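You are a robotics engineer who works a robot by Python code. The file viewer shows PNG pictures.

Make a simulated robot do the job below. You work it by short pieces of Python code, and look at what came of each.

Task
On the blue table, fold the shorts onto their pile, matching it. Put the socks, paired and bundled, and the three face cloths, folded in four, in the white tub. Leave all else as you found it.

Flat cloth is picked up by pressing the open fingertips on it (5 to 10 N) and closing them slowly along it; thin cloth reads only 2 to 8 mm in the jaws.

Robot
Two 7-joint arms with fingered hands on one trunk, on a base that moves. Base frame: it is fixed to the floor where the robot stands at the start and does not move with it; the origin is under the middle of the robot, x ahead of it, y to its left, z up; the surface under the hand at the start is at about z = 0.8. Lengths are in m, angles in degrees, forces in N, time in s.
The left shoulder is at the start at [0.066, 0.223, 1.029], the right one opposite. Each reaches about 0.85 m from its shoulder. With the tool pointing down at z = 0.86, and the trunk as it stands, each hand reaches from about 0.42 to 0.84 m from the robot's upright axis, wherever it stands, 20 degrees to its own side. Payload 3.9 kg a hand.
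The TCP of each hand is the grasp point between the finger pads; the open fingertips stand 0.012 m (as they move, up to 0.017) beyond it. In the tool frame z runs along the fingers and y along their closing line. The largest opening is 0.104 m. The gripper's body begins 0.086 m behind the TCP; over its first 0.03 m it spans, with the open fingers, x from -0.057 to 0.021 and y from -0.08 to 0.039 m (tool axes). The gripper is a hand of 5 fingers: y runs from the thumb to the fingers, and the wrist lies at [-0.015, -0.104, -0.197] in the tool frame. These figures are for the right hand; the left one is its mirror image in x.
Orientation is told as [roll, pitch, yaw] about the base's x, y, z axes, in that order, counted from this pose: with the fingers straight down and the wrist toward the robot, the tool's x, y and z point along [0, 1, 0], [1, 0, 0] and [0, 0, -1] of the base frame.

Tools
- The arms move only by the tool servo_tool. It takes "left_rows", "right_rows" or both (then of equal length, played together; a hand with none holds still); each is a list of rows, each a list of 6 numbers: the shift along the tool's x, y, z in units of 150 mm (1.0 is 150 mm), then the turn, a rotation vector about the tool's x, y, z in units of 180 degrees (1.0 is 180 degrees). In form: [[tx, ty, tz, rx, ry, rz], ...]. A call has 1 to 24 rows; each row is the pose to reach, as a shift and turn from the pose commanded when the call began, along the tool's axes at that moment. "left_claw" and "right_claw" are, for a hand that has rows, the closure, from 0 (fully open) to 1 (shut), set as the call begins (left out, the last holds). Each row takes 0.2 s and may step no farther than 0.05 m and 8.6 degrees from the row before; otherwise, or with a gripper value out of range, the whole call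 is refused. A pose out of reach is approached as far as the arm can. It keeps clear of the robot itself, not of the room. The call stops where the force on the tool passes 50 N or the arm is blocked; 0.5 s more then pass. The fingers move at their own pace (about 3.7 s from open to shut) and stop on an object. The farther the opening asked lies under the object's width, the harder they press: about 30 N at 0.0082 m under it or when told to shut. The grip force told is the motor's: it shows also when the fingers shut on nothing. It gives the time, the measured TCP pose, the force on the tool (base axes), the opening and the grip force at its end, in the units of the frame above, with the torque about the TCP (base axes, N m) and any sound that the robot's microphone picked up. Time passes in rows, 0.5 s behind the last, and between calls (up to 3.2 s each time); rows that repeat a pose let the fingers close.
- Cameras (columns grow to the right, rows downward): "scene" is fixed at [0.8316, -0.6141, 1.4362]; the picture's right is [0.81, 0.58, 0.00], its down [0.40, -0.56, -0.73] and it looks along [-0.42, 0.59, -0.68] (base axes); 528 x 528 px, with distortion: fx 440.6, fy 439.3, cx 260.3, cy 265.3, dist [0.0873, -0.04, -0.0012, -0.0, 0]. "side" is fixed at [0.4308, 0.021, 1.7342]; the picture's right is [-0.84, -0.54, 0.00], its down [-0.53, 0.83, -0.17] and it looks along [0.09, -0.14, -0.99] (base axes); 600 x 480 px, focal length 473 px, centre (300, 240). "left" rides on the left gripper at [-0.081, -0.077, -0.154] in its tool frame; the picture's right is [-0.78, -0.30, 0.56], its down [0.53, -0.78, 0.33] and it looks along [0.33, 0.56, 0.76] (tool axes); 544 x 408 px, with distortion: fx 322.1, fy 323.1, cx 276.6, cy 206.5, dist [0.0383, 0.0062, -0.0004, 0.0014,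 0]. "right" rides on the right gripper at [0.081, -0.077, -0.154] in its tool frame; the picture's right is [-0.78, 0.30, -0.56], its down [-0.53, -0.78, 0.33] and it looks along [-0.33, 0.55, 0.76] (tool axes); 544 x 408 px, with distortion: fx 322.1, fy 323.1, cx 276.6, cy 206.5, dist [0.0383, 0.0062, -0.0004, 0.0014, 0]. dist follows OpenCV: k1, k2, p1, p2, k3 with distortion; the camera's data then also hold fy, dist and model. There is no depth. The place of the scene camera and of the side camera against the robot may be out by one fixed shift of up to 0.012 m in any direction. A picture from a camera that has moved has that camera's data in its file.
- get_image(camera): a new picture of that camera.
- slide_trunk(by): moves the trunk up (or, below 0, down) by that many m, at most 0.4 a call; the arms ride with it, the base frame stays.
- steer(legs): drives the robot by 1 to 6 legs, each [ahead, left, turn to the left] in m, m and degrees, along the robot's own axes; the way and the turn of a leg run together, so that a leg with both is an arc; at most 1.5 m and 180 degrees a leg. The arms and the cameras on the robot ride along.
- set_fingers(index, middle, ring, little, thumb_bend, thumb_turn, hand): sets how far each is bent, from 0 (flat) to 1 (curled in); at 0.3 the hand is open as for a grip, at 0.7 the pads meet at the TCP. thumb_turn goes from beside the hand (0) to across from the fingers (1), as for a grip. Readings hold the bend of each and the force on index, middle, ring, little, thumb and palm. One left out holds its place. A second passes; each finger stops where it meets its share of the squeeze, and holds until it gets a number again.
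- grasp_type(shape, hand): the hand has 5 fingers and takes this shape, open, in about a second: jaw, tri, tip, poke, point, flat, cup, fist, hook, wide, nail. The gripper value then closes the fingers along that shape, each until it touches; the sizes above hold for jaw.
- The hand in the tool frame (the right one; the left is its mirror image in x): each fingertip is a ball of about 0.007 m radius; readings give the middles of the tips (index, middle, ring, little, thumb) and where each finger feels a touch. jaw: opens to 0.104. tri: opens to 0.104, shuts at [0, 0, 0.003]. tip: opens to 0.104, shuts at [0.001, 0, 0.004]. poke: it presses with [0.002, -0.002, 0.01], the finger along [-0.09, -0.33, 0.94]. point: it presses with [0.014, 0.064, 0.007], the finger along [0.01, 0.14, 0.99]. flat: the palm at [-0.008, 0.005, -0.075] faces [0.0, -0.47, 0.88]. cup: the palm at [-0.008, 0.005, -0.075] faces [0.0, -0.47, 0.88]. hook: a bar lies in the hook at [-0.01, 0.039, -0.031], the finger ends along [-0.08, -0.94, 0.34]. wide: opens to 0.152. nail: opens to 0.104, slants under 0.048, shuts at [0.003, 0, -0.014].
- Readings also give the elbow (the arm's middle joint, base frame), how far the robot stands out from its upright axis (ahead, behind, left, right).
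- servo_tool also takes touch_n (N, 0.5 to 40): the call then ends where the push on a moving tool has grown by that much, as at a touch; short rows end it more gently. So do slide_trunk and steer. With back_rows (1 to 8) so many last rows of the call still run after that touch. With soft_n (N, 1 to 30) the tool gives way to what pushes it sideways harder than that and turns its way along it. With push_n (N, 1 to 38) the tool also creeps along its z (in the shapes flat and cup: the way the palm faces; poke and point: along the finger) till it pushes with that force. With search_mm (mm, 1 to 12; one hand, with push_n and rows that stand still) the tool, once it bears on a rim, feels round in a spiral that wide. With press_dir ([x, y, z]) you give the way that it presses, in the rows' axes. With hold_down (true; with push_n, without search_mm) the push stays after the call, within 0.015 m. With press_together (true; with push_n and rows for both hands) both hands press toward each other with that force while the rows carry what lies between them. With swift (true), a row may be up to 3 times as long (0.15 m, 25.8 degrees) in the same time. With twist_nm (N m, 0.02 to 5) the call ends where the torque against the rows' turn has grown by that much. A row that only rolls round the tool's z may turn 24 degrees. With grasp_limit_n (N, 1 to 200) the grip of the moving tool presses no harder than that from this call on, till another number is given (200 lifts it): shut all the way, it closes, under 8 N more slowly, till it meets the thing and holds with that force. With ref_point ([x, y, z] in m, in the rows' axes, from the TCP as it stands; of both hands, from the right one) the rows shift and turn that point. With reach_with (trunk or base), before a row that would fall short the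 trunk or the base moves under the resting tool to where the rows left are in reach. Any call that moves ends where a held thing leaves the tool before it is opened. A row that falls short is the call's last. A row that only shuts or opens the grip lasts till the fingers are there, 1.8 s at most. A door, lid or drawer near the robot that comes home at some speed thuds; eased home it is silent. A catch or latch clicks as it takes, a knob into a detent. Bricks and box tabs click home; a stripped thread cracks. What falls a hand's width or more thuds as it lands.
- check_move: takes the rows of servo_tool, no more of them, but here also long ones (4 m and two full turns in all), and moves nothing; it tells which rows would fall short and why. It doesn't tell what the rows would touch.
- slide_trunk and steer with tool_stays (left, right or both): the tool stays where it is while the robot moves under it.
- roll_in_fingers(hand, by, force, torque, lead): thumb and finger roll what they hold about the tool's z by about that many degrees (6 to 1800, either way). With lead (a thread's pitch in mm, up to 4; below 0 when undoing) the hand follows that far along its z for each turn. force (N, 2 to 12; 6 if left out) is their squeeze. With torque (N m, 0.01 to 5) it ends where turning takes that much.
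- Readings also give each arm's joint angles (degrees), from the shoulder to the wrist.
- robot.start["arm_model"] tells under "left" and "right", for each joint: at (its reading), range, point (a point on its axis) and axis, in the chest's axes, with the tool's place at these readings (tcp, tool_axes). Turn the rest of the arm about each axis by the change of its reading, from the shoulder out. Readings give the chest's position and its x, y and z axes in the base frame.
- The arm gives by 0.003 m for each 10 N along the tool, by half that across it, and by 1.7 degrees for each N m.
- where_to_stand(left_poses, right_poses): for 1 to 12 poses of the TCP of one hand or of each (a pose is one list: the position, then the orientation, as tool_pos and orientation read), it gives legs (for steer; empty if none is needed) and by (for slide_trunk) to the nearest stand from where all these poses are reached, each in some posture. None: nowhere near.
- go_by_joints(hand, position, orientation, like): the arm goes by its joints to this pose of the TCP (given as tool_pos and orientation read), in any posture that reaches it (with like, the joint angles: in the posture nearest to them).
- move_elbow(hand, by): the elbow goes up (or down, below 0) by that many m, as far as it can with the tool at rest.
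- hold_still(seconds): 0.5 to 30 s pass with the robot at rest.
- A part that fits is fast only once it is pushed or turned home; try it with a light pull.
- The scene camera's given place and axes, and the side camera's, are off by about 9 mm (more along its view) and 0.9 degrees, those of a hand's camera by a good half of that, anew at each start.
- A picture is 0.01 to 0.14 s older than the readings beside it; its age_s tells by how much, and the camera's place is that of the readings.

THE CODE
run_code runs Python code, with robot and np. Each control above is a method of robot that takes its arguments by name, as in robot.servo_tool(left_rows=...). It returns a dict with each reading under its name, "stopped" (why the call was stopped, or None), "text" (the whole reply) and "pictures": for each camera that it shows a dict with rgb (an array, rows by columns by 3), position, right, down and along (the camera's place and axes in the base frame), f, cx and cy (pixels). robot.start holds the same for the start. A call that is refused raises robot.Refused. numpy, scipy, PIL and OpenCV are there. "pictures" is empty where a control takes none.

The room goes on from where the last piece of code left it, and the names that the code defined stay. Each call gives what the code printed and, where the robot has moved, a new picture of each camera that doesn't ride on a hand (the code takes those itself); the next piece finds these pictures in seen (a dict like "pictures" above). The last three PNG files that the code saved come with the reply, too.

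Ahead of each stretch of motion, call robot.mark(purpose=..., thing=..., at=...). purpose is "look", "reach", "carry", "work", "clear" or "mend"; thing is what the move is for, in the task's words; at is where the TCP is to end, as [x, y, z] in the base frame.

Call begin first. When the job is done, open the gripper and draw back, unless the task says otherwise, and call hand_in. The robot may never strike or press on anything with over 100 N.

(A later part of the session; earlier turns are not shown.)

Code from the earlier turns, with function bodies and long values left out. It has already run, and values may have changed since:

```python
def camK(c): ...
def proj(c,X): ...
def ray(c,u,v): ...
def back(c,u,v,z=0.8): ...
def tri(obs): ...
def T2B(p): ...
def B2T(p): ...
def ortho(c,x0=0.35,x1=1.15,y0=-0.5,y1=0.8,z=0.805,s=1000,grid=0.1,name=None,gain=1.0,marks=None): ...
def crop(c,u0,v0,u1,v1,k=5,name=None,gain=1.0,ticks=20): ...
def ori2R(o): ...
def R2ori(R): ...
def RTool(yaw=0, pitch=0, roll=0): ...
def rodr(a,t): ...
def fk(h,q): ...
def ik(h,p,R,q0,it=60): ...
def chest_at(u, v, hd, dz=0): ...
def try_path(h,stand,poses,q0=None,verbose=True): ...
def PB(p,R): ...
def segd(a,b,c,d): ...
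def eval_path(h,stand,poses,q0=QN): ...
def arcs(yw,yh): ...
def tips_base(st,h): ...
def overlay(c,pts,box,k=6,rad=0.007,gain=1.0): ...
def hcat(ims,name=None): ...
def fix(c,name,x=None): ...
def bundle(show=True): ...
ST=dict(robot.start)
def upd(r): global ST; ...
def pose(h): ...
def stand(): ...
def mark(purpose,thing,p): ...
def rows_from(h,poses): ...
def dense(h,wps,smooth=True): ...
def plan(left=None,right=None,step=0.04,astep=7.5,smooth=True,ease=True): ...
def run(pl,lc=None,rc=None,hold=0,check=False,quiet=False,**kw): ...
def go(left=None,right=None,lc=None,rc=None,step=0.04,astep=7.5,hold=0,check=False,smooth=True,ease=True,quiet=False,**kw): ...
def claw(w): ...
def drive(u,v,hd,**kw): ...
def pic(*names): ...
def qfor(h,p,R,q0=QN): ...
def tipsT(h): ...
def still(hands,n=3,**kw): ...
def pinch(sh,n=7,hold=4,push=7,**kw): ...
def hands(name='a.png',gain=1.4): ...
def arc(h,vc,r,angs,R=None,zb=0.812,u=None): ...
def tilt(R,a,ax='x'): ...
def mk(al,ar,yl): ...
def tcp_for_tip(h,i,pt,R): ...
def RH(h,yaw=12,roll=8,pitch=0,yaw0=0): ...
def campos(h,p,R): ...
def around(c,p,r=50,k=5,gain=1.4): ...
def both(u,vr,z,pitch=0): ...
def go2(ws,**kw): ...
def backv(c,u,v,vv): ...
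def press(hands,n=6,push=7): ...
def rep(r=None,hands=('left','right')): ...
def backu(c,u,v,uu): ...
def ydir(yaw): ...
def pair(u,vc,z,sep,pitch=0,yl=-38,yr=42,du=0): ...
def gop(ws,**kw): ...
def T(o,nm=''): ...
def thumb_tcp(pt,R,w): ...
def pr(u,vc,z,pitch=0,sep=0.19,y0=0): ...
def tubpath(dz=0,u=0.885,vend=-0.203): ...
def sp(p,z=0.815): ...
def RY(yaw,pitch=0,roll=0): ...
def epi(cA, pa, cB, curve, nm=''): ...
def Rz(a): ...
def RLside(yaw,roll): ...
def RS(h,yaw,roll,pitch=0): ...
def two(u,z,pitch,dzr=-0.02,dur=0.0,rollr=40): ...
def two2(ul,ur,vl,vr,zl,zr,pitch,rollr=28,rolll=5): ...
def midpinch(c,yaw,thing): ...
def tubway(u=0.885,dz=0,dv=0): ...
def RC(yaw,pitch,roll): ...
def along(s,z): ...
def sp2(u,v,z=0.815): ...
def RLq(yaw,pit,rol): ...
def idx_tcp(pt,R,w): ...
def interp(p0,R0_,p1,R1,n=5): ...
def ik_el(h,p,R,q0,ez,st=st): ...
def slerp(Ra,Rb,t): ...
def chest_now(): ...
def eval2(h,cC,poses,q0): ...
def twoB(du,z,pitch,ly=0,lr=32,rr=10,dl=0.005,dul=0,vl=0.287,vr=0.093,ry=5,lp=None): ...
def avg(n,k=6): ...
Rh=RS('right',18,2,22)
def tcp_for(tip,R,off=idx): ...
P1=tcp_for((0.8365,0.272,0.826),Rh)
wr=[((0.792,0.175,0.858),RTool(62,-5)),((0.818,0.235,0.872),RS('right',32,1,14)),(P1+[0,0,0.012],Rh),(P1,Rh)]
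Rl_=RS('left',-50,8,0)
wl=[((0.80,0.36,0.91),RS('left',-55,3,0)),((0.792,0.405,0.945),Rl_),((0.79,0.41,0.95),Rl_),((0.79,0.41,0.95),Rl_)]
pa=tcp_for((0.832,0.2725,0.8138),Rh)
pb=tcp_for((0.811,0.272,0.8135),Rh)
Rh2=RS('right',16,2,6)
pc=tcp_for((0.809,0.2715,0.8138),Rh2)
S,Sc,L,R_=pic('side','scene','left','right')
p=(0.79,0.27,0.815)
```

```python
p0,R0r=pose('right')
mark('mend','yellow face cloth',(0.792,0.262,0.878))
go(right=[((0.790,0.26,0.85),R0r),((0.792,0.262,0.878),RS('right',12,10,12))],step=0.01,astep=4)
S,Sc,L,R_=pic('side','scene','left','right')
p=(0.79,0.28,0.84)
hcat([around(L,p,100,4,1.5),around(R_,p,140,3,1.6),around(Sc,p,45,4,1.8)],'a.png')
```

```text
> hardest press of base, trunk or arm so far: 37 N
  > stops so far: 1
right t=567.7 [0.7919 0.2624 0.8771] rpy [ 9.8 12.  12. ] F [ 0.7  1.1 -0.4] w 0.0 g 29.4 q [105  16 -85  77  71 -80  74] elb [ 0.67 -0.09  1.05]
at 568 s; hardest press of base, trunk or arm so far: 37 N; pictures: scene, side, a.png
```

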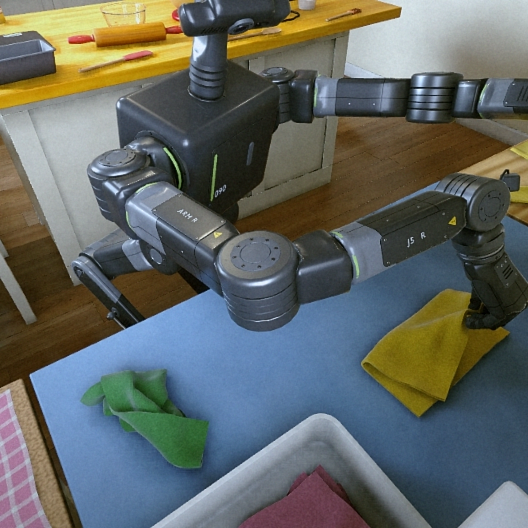

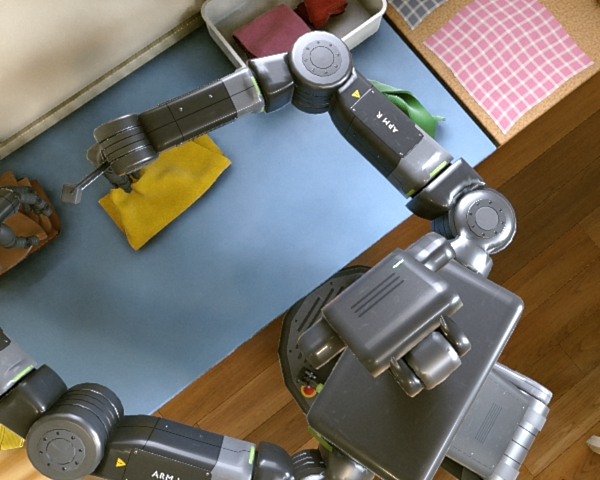

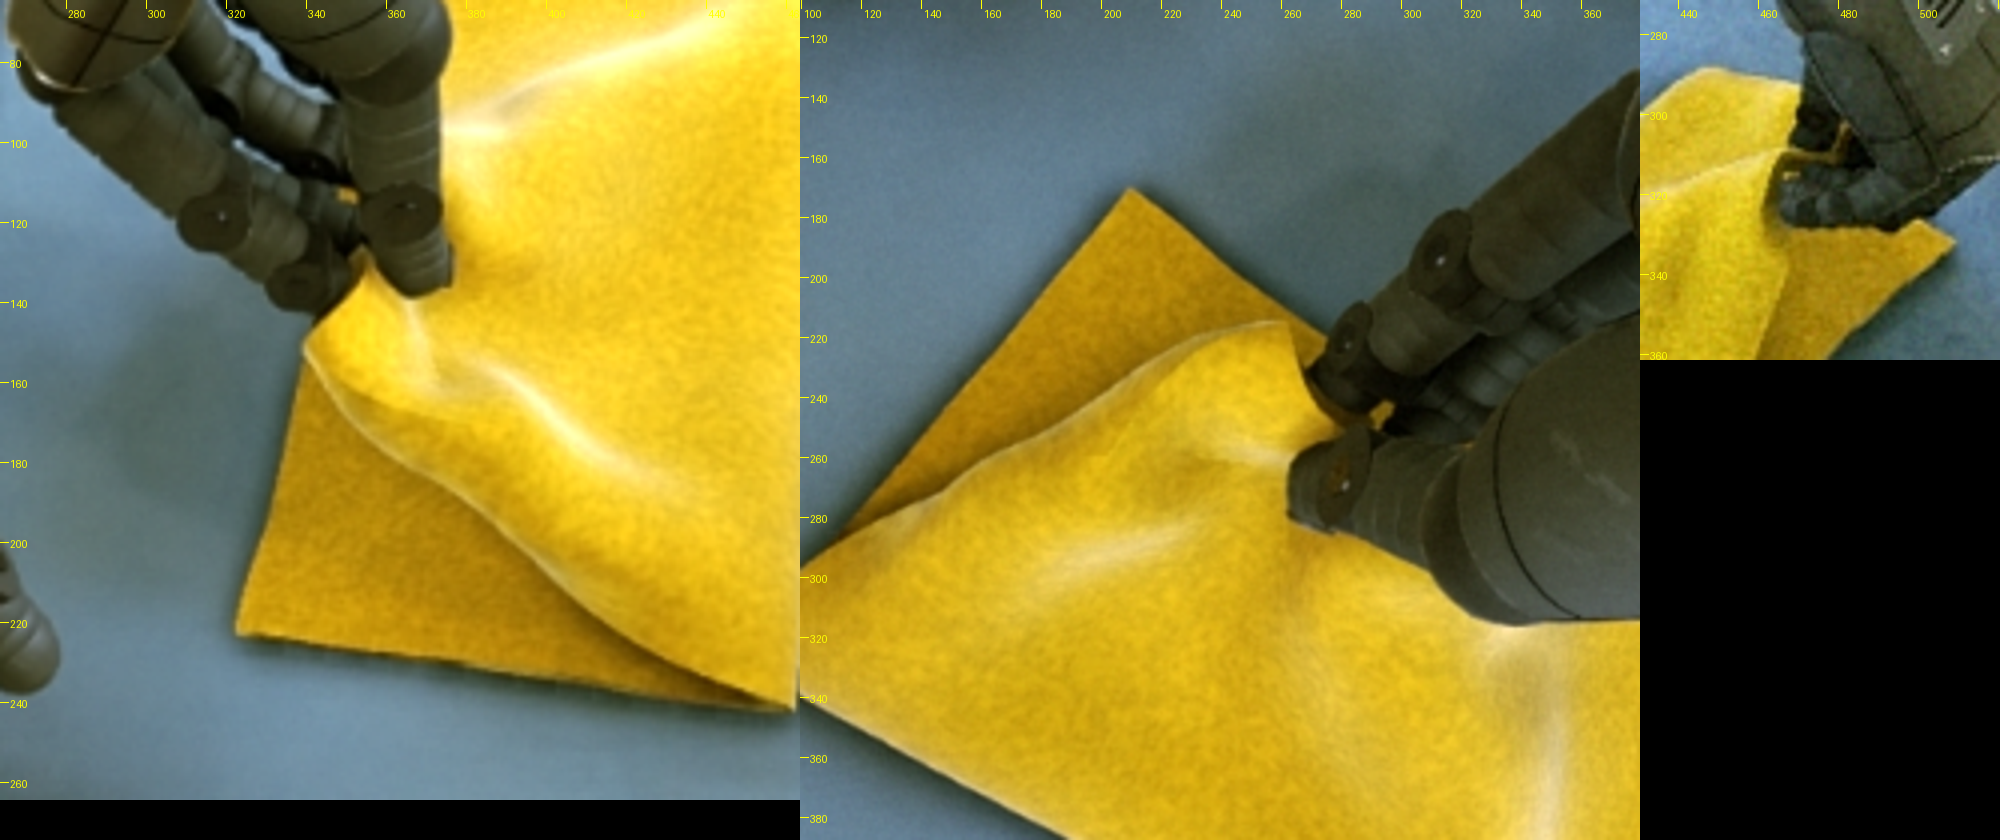

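```python
S,Sc,L,R_=avg('side',3),avg('scene',5),avg('left',3),avg('right',3)
hcat([crop(Sc,350,280,528,425,6,gain=1.8,ticks=10),crop(S,85,120,245,260,5,gain=1.2,ticks=10)],'a.png')
crop(L,250,0,544,260,5,name='b.png',gain=1.3,ticks=20)
crop(R_,0,100,544,408,3,name='c.png',gain=1.4,ticks=20)
```

```text
at 568 s; hardest press of base, trunk or arm so far: 37 N; pictures: a.png, b.png, c.png
```

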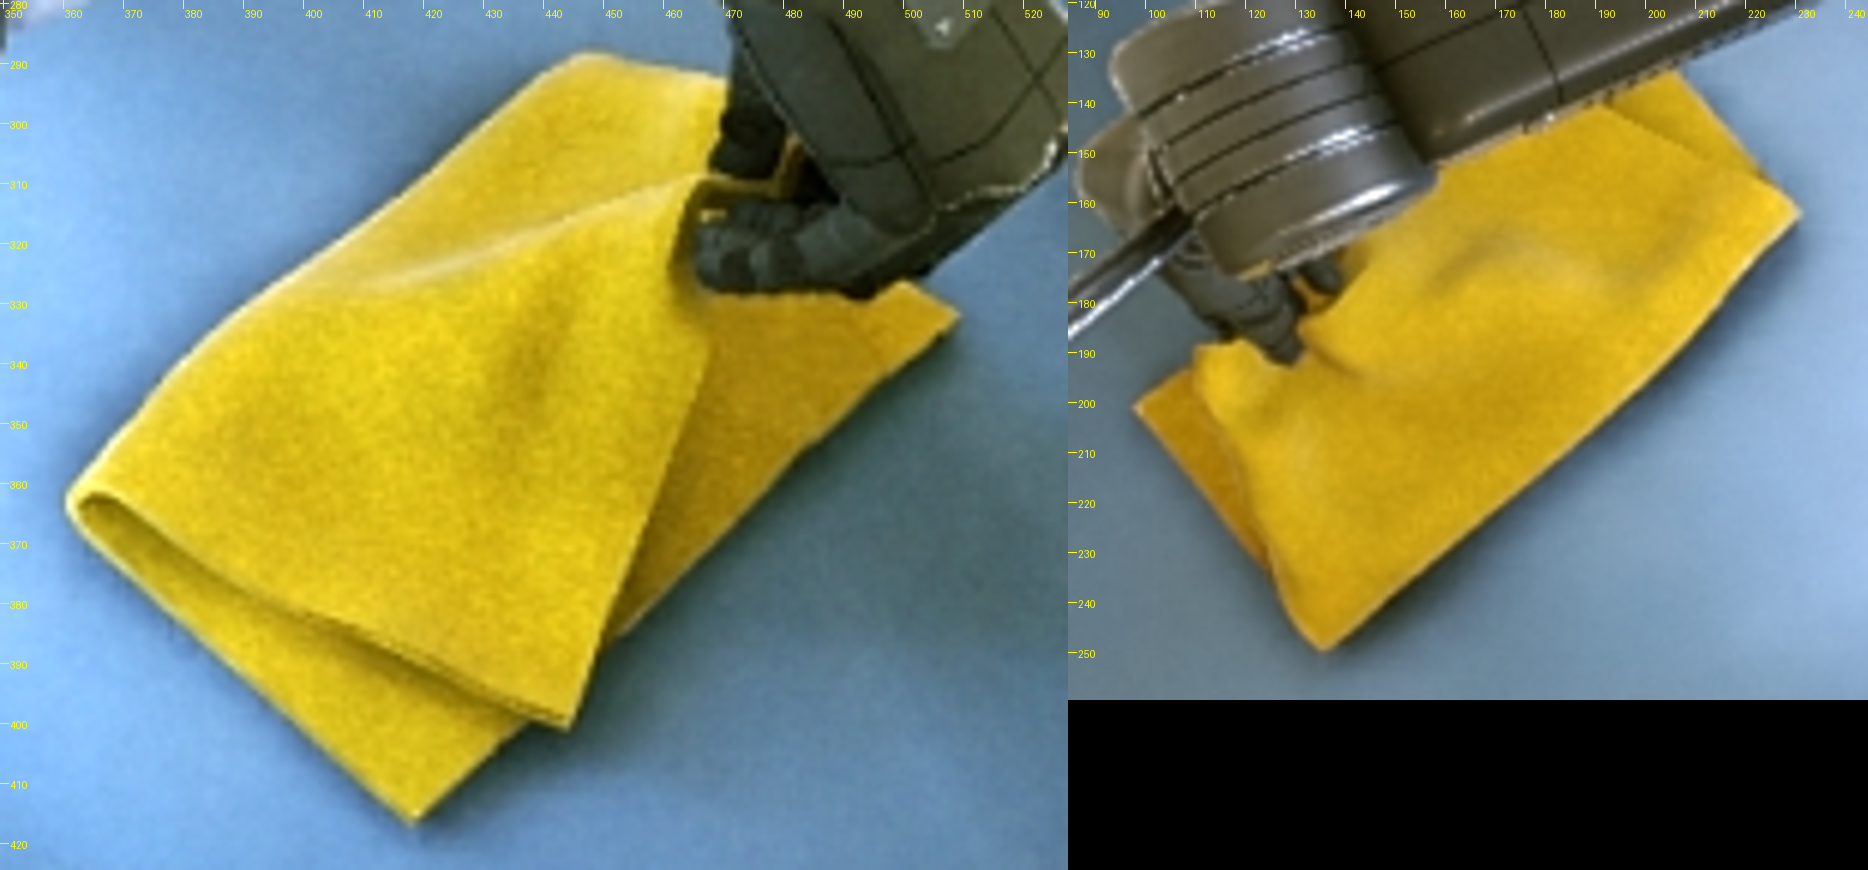

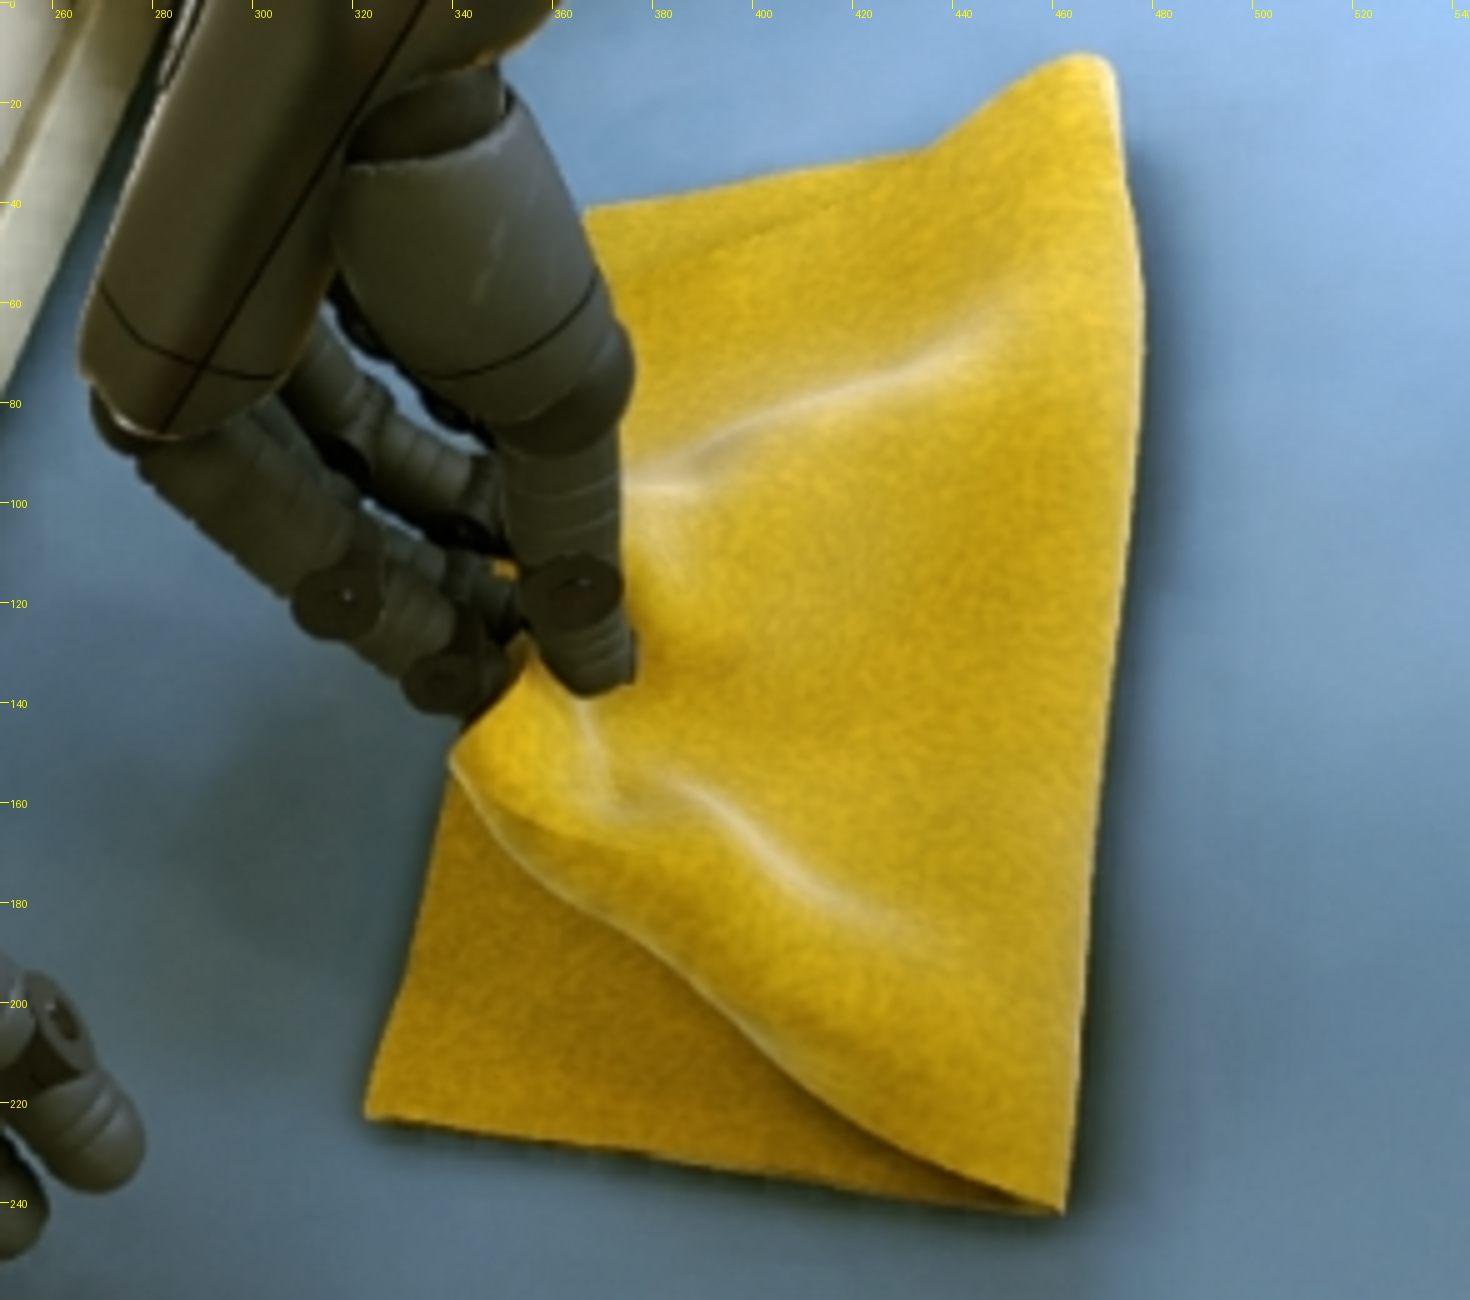

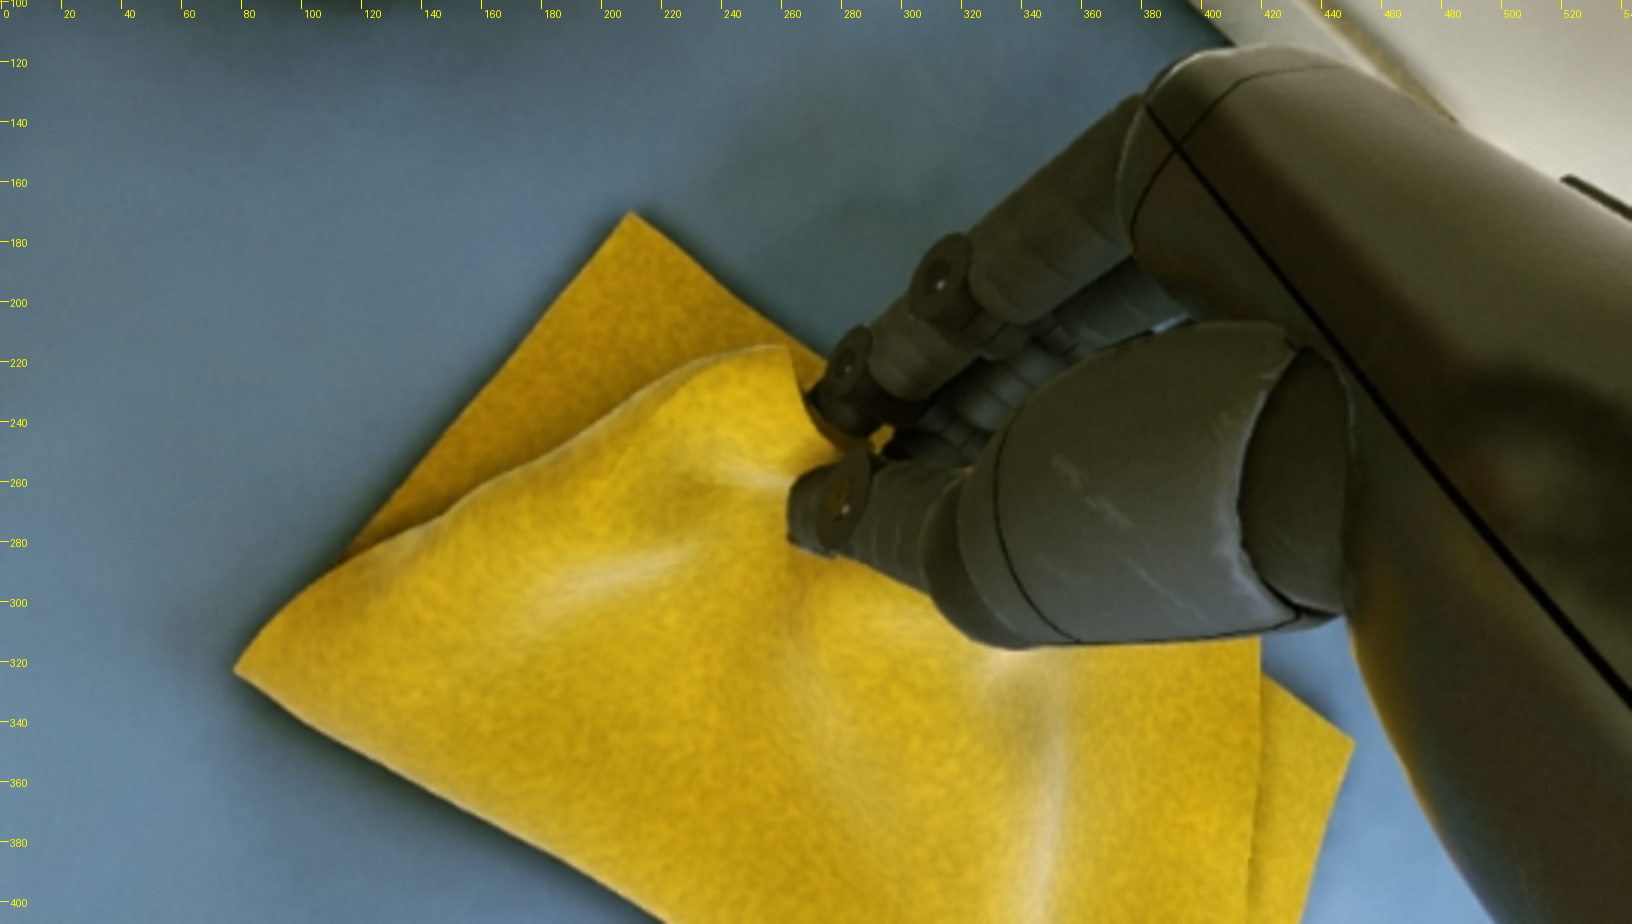

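```python
A_=T([(L,340,151),(R_,262,215),(S,110,189)],'A?')
B_=B2T(back(Sc,444.5,401,0.811)) if 'back' in globals() else None
print(B_,B2T(back(Sc,418.5,417,0.805)),B2T(back(Sc,509.5,332,0.805)))
edSc=[(444.5,401),(467.5,337),(462,327),(461,322),(465,310)]
for px in [(415,405),(418,360),(420,315)]:
    epi(R_,px,Sc,edSc,'edge %s'%(px,))
for px in [(141,176),(137,181),(131,186)]:
    epi(S,px,Sc,edSc,'edgeS %s'%(px,))
print(tipsT('right'))
leftR=[(262,215),(235,219),(210,231),(185,248),(160,260),(146,271),(120,281),(95,302),(78,322)]
pts=[]
for px in [(340,151),(352,170),(365,181),(380,190),(400,206),(415,220),(440,233),(462,242)]:
    pts.append(epi(L,px,R_,leftR,'left %s'%(px,)))
pts=np.array(pts);print(np.linalg.norm(np.diff(pts,axis=0),axis=1).sum())
```

```text
A? [0.801 0.289 0.881] [[-0.3, -1.0], [-3.7, -1.9], [0.7, -0.5]]
[0.85403633 0.12605361 0.811     ] [0.84774108 0.07674105 0.805     ] [0.83072577 0.33244496 0.805     ]
edge (415, 405) [0.781 0.199 0.918] err 62.9 [465. 310.]
edge (418, 360) [0.79  0.2   0.916] err 28.4 [464.8 310.6]
edge (420, 315) [0.808 0.19  0.897] err 0.1 [462. 327.]
edgeS (141, 176) [0.806 0.234 0.84 ] err 0.0 [467. 336.]
edgeS (137, 181) [0.783 0.242 0.879] err 1.0 [465. 310.]
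edgeS (131, 186) [0.782 0.254 0.871] err 6.9 [465. 310.]
[[0.79605883 0.2716819  0.87167172]
 [0.7959042  0.25077432 0.86974839]
 [0.79616514 0.23444542 0.87277309]
 [0.80398764 0.21887386 0.88151522]
 [0.78259237 0.26241689 0.87470881]]
left (340, 151) [0.803 0.286 0.875] err 0.0 [260.6 215.2]
left (352, 170) [0.792 0.297 0.862] err 0.3 [228.8 222. ]
left (365, 181) [0.781 0.303 0.854] err 0.4 [206.2 233.6]
left (380, 190) [0.768 0.307 0.848] err 0.0 [183.8 248.6]
left (400, 206) [0.751 0.315 0.835] err 0.0 [152.3 266. ]
left (415, 220) [0.738 0.321 0.824] err 0.3 [129.1 277.5]
left (440, 233) [0.718 0.327 0.816] err 0.3 [ 96.2 301. ]
left (462, 242) [0.702 0.328 0.803] err 2.2 [ 78. 322.]
0.1340463730935322
at 568 s; hardest press of base, trunk or arm so far: 37 N; pictures: none, as the robot has not moved
```

```python
mark('mend','yellow face cloth',(0.715,0.26,0.92))
go(right=[((0.762,0.261,0.905),RS('right',14,12,-2)),((0.715,0.26,0.92),RS('right',16,15,-20))],step=0.014,astep=4)
S,Sc,L,R_=avg('side',3),avg('scene',5),avg('left',3),avg('right',3)
p=(0.74,0.28,0.87)
hcat([around(L,p,110,4,1.4),around(Sc,p,55,9,1.8)],'a.png')
crop(R_,0,100,544,408,2,name='c.png',gain=1.4,ticks=20)
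```

```text
> hardest press of base, trunk or arm so far: 37 N
  > stops so far: 1
right t=570.4 [0.7153 0.2596 0.9203] rpy [ 15.2 -20.   16.1] F [ 0.6  0.7 -0.2] w 0.0 g 30.5 q [108  24 -92 117  38 -82 104] elb [ 0.67 -0.14  1.07]
at 570 s; hardest press of base, trunk or arm so far: 37 N; pictures: scene, side, a.png, c.png
```

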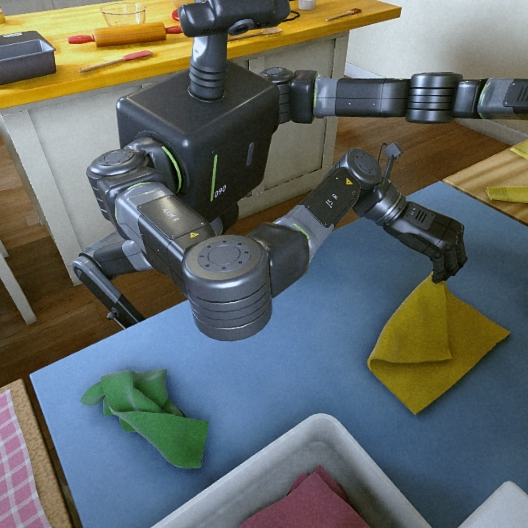

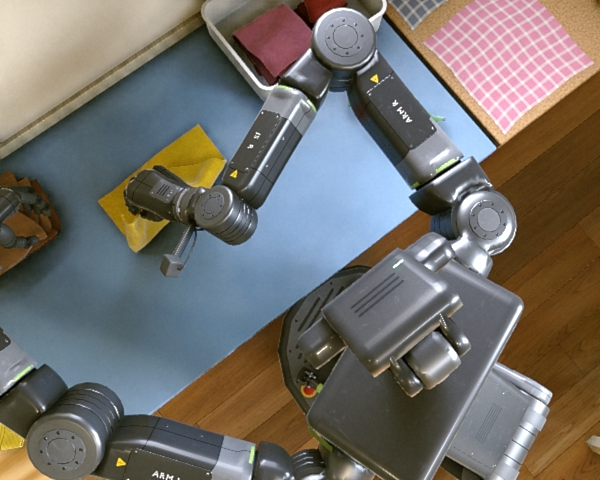

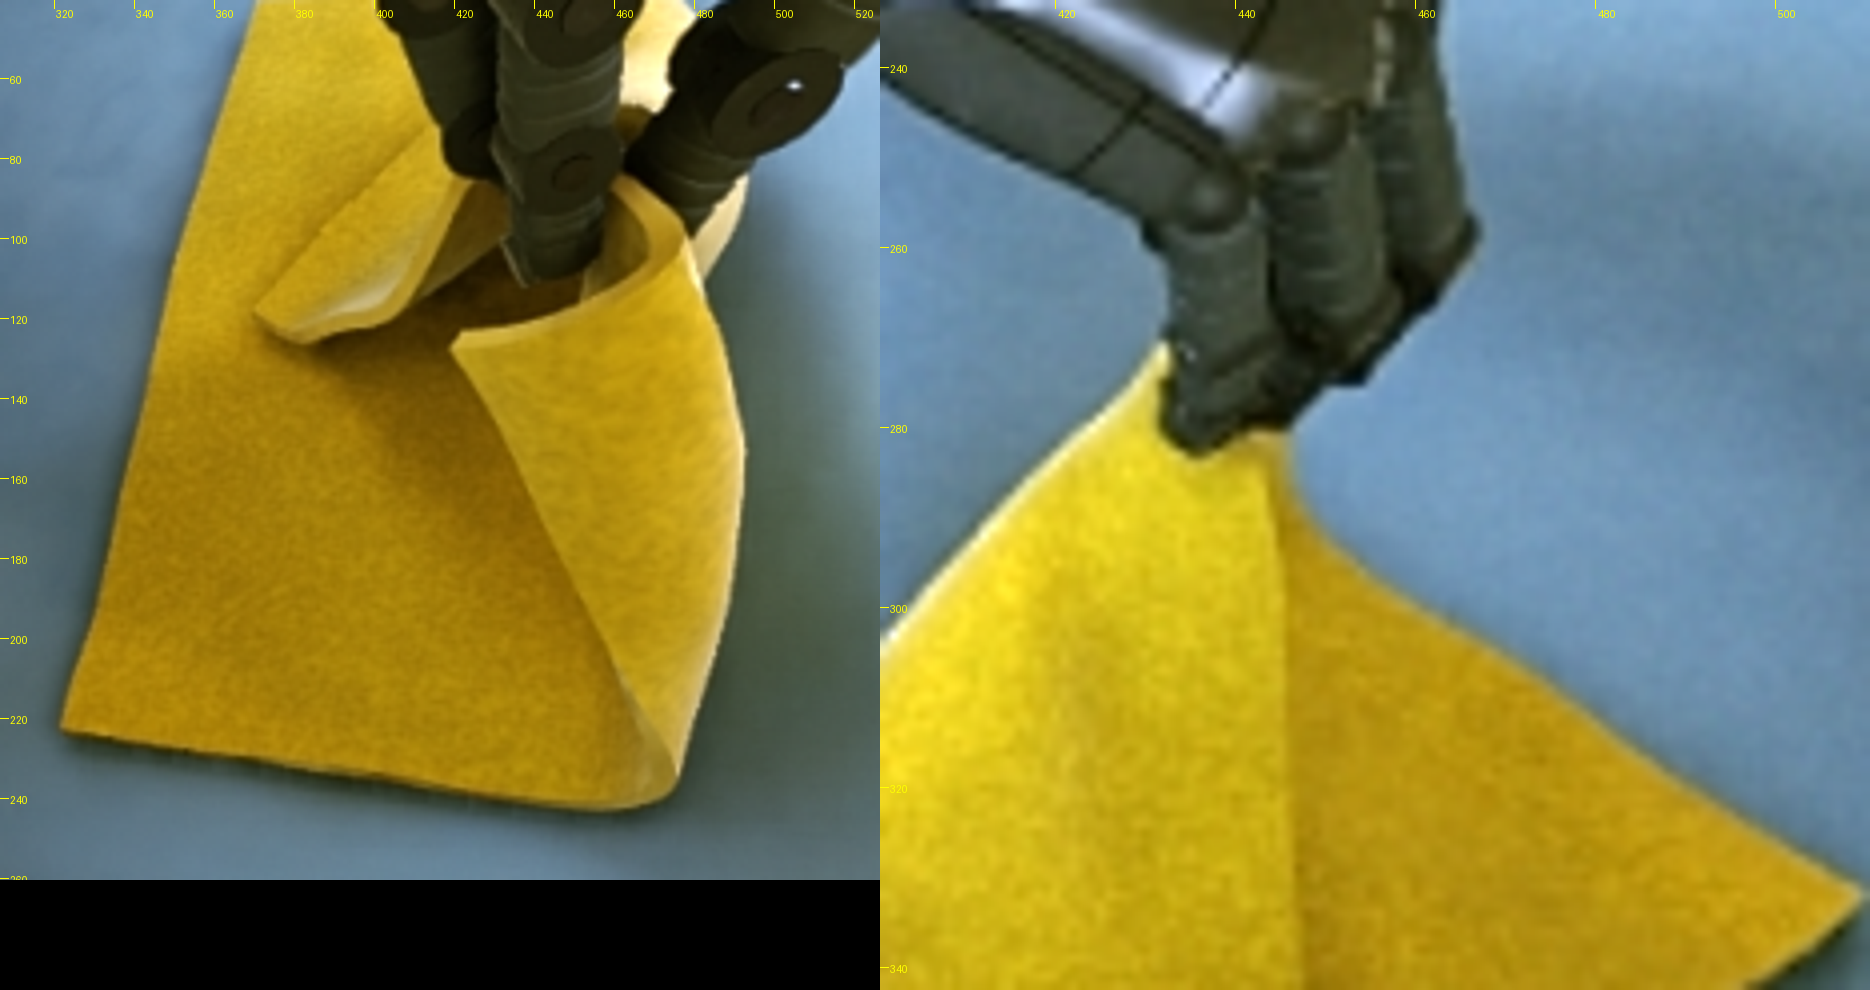

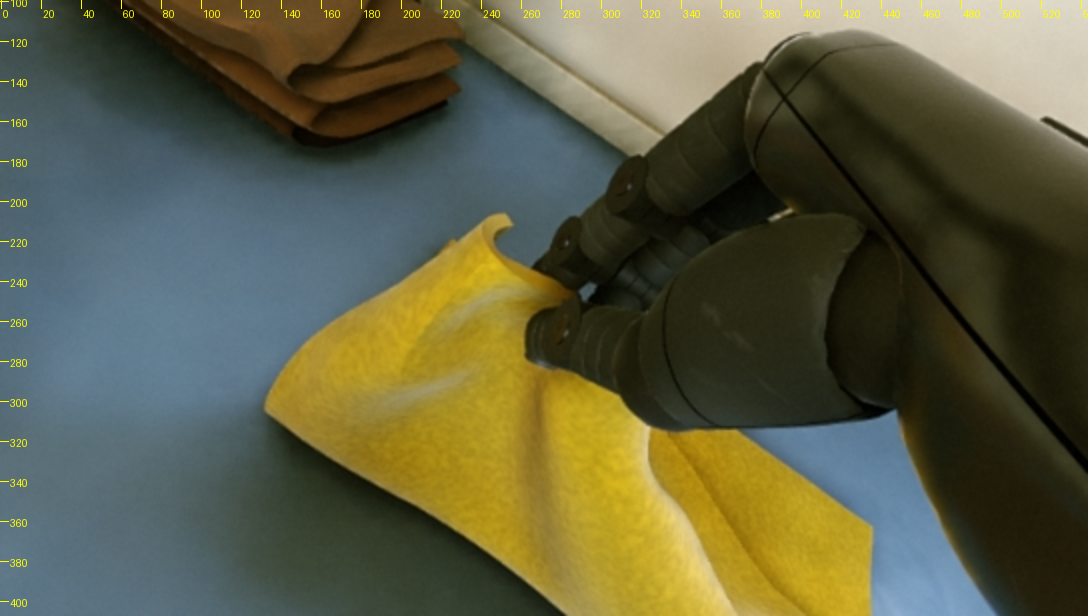

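```python
hcat([crop(Sc,355,260,520,425,6,gain=1.8,ticks=10),crop(S,85,110,245,270,6,gain=1.2,ticks=10)],'a.png')
crop(L,300,0,544,260,5,name='b.png',gain=1.3,ticks=20)
A_=T([(L,420,125),(R_,255,210)],'A')
B_=T([(L,370,118),(Sc,451,359)],'B')
```

```text
A [0.733 0.29  0.92 ] [[-0.5, -0.7], [-0.9, 0.3]]
B [0.811 0.201 0.808] [[0.3, -0.1], [0.2, 0.1]]
at 570 s; hardest press of base, trunk or arm so far: 37 N; pictures: a.png, b.png
```

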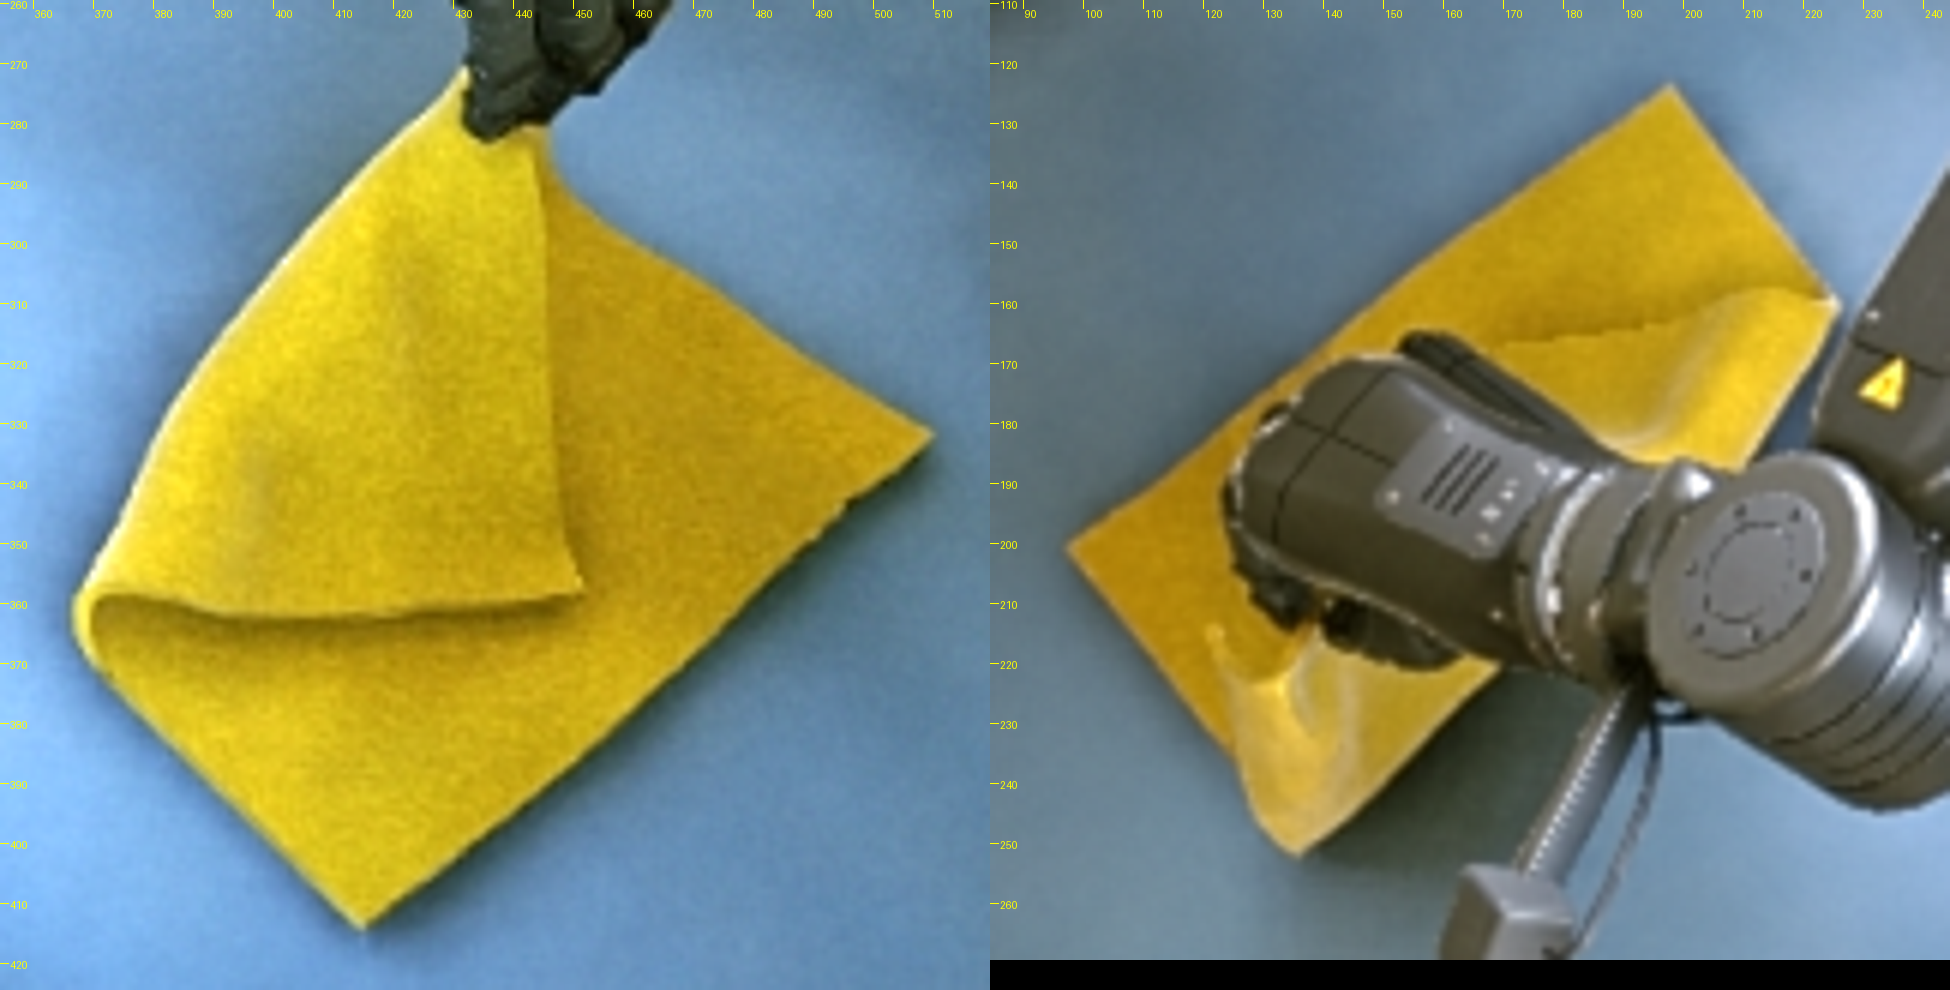

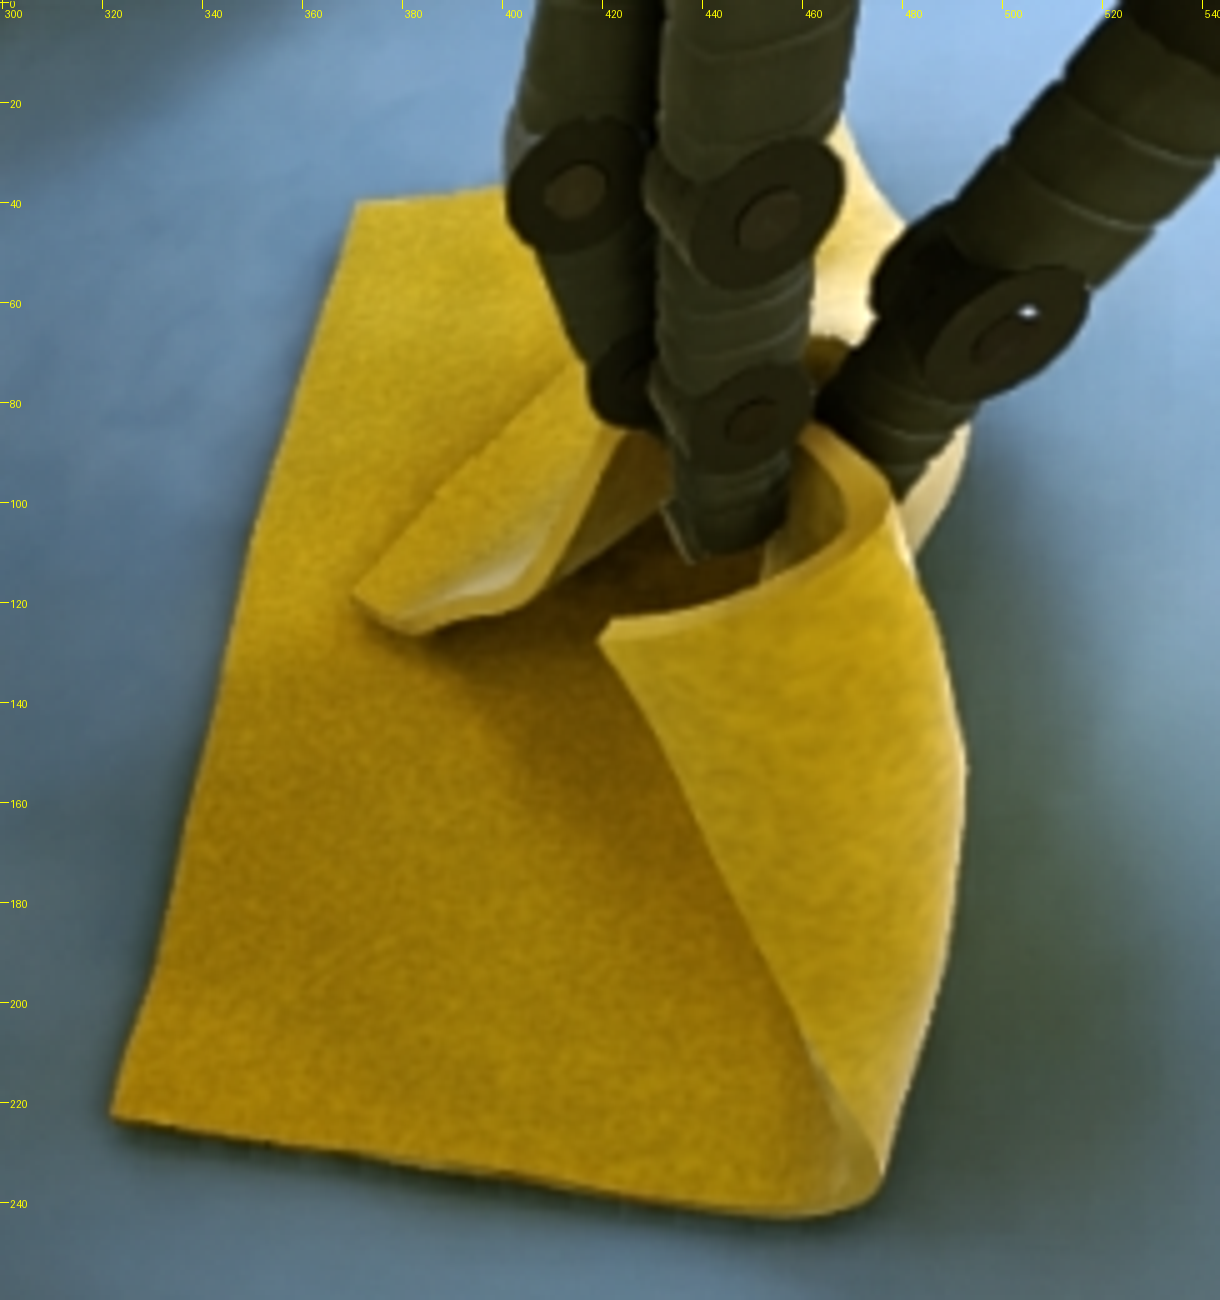

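```python
Rr1=RS('right',58,22,-20);Rl1=RS('left',0,50,0)
wl=[((0.76,0.40,0.94),RS('left',-25,28,0)),((0.715,0.365,0.925),Rl1)]
wr=[((0.715,0.259,0.92),RS('right',37,18,-20)),((0.715,0.258,0.92),Rr1)]
ql=np.array(ST['left_joint angles']);qr=np.array(ST['right_joint angles'])
ml=eval2('left',chest_now(),[pose('left')]+wl+[((0.71,0.29,0.89),Rl1)],ql);mr=eval2('right',chest_now(),[pose('right')]+wr,qr)
print(ml[0],np.round(ml[2][-1]),ml[1][-1][3],mr[0],mr[1][-1][3])
mark('mend','yellow face cloth',wl[-1][0])
go(left=wl,right=wr,lc=claw(0.04),step=0.025,astep=6)
S,Sc,L,R_=pic('side','scene','left','right')
p=(0.71,0.29,0.90)
hcat([around(L,p,130,4,1.4),around(R_,p,130,3,1.5)],'a.png')
hcat([around(S,p,60,7,1.2),around(Sc,p,60,7,1.7)],'b.png')
```

```text
15.662274157697539 [ 72.  43. -54.  99.  92. -52.  40.] [0.33773003 0.56373431 0.91939681] 27.249903173432827 [ 0.66311569 -0.22093158  1.01297806]
  > hardest press of base, trunk or arm so far: 37 N
  > stops so far: 1
left t=574.0 [0.7155 0.3661 0.9253] rpy [-50.    0.1  -0.2] F [ 0.2 -0.   0.7] w 0.0376 g 0.0 q [ 88  51 -68  89 115 -51  24] elb [0.32 0.59 0.99]
right t=574.0 [0.7149 0.2584 0.9201] rpy [ 21.9 -19.9  57.7] F [ 0.4  0.7 -0.2] w 0.0 g 29.8 q [110  39 -98 106  81 -26  42] elb [ 0.66 -0.22  1.07]
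at 574 s; hardest press of base, trunk or arm so far: 37 N; pictures: scene, side, a.png, b.png
```

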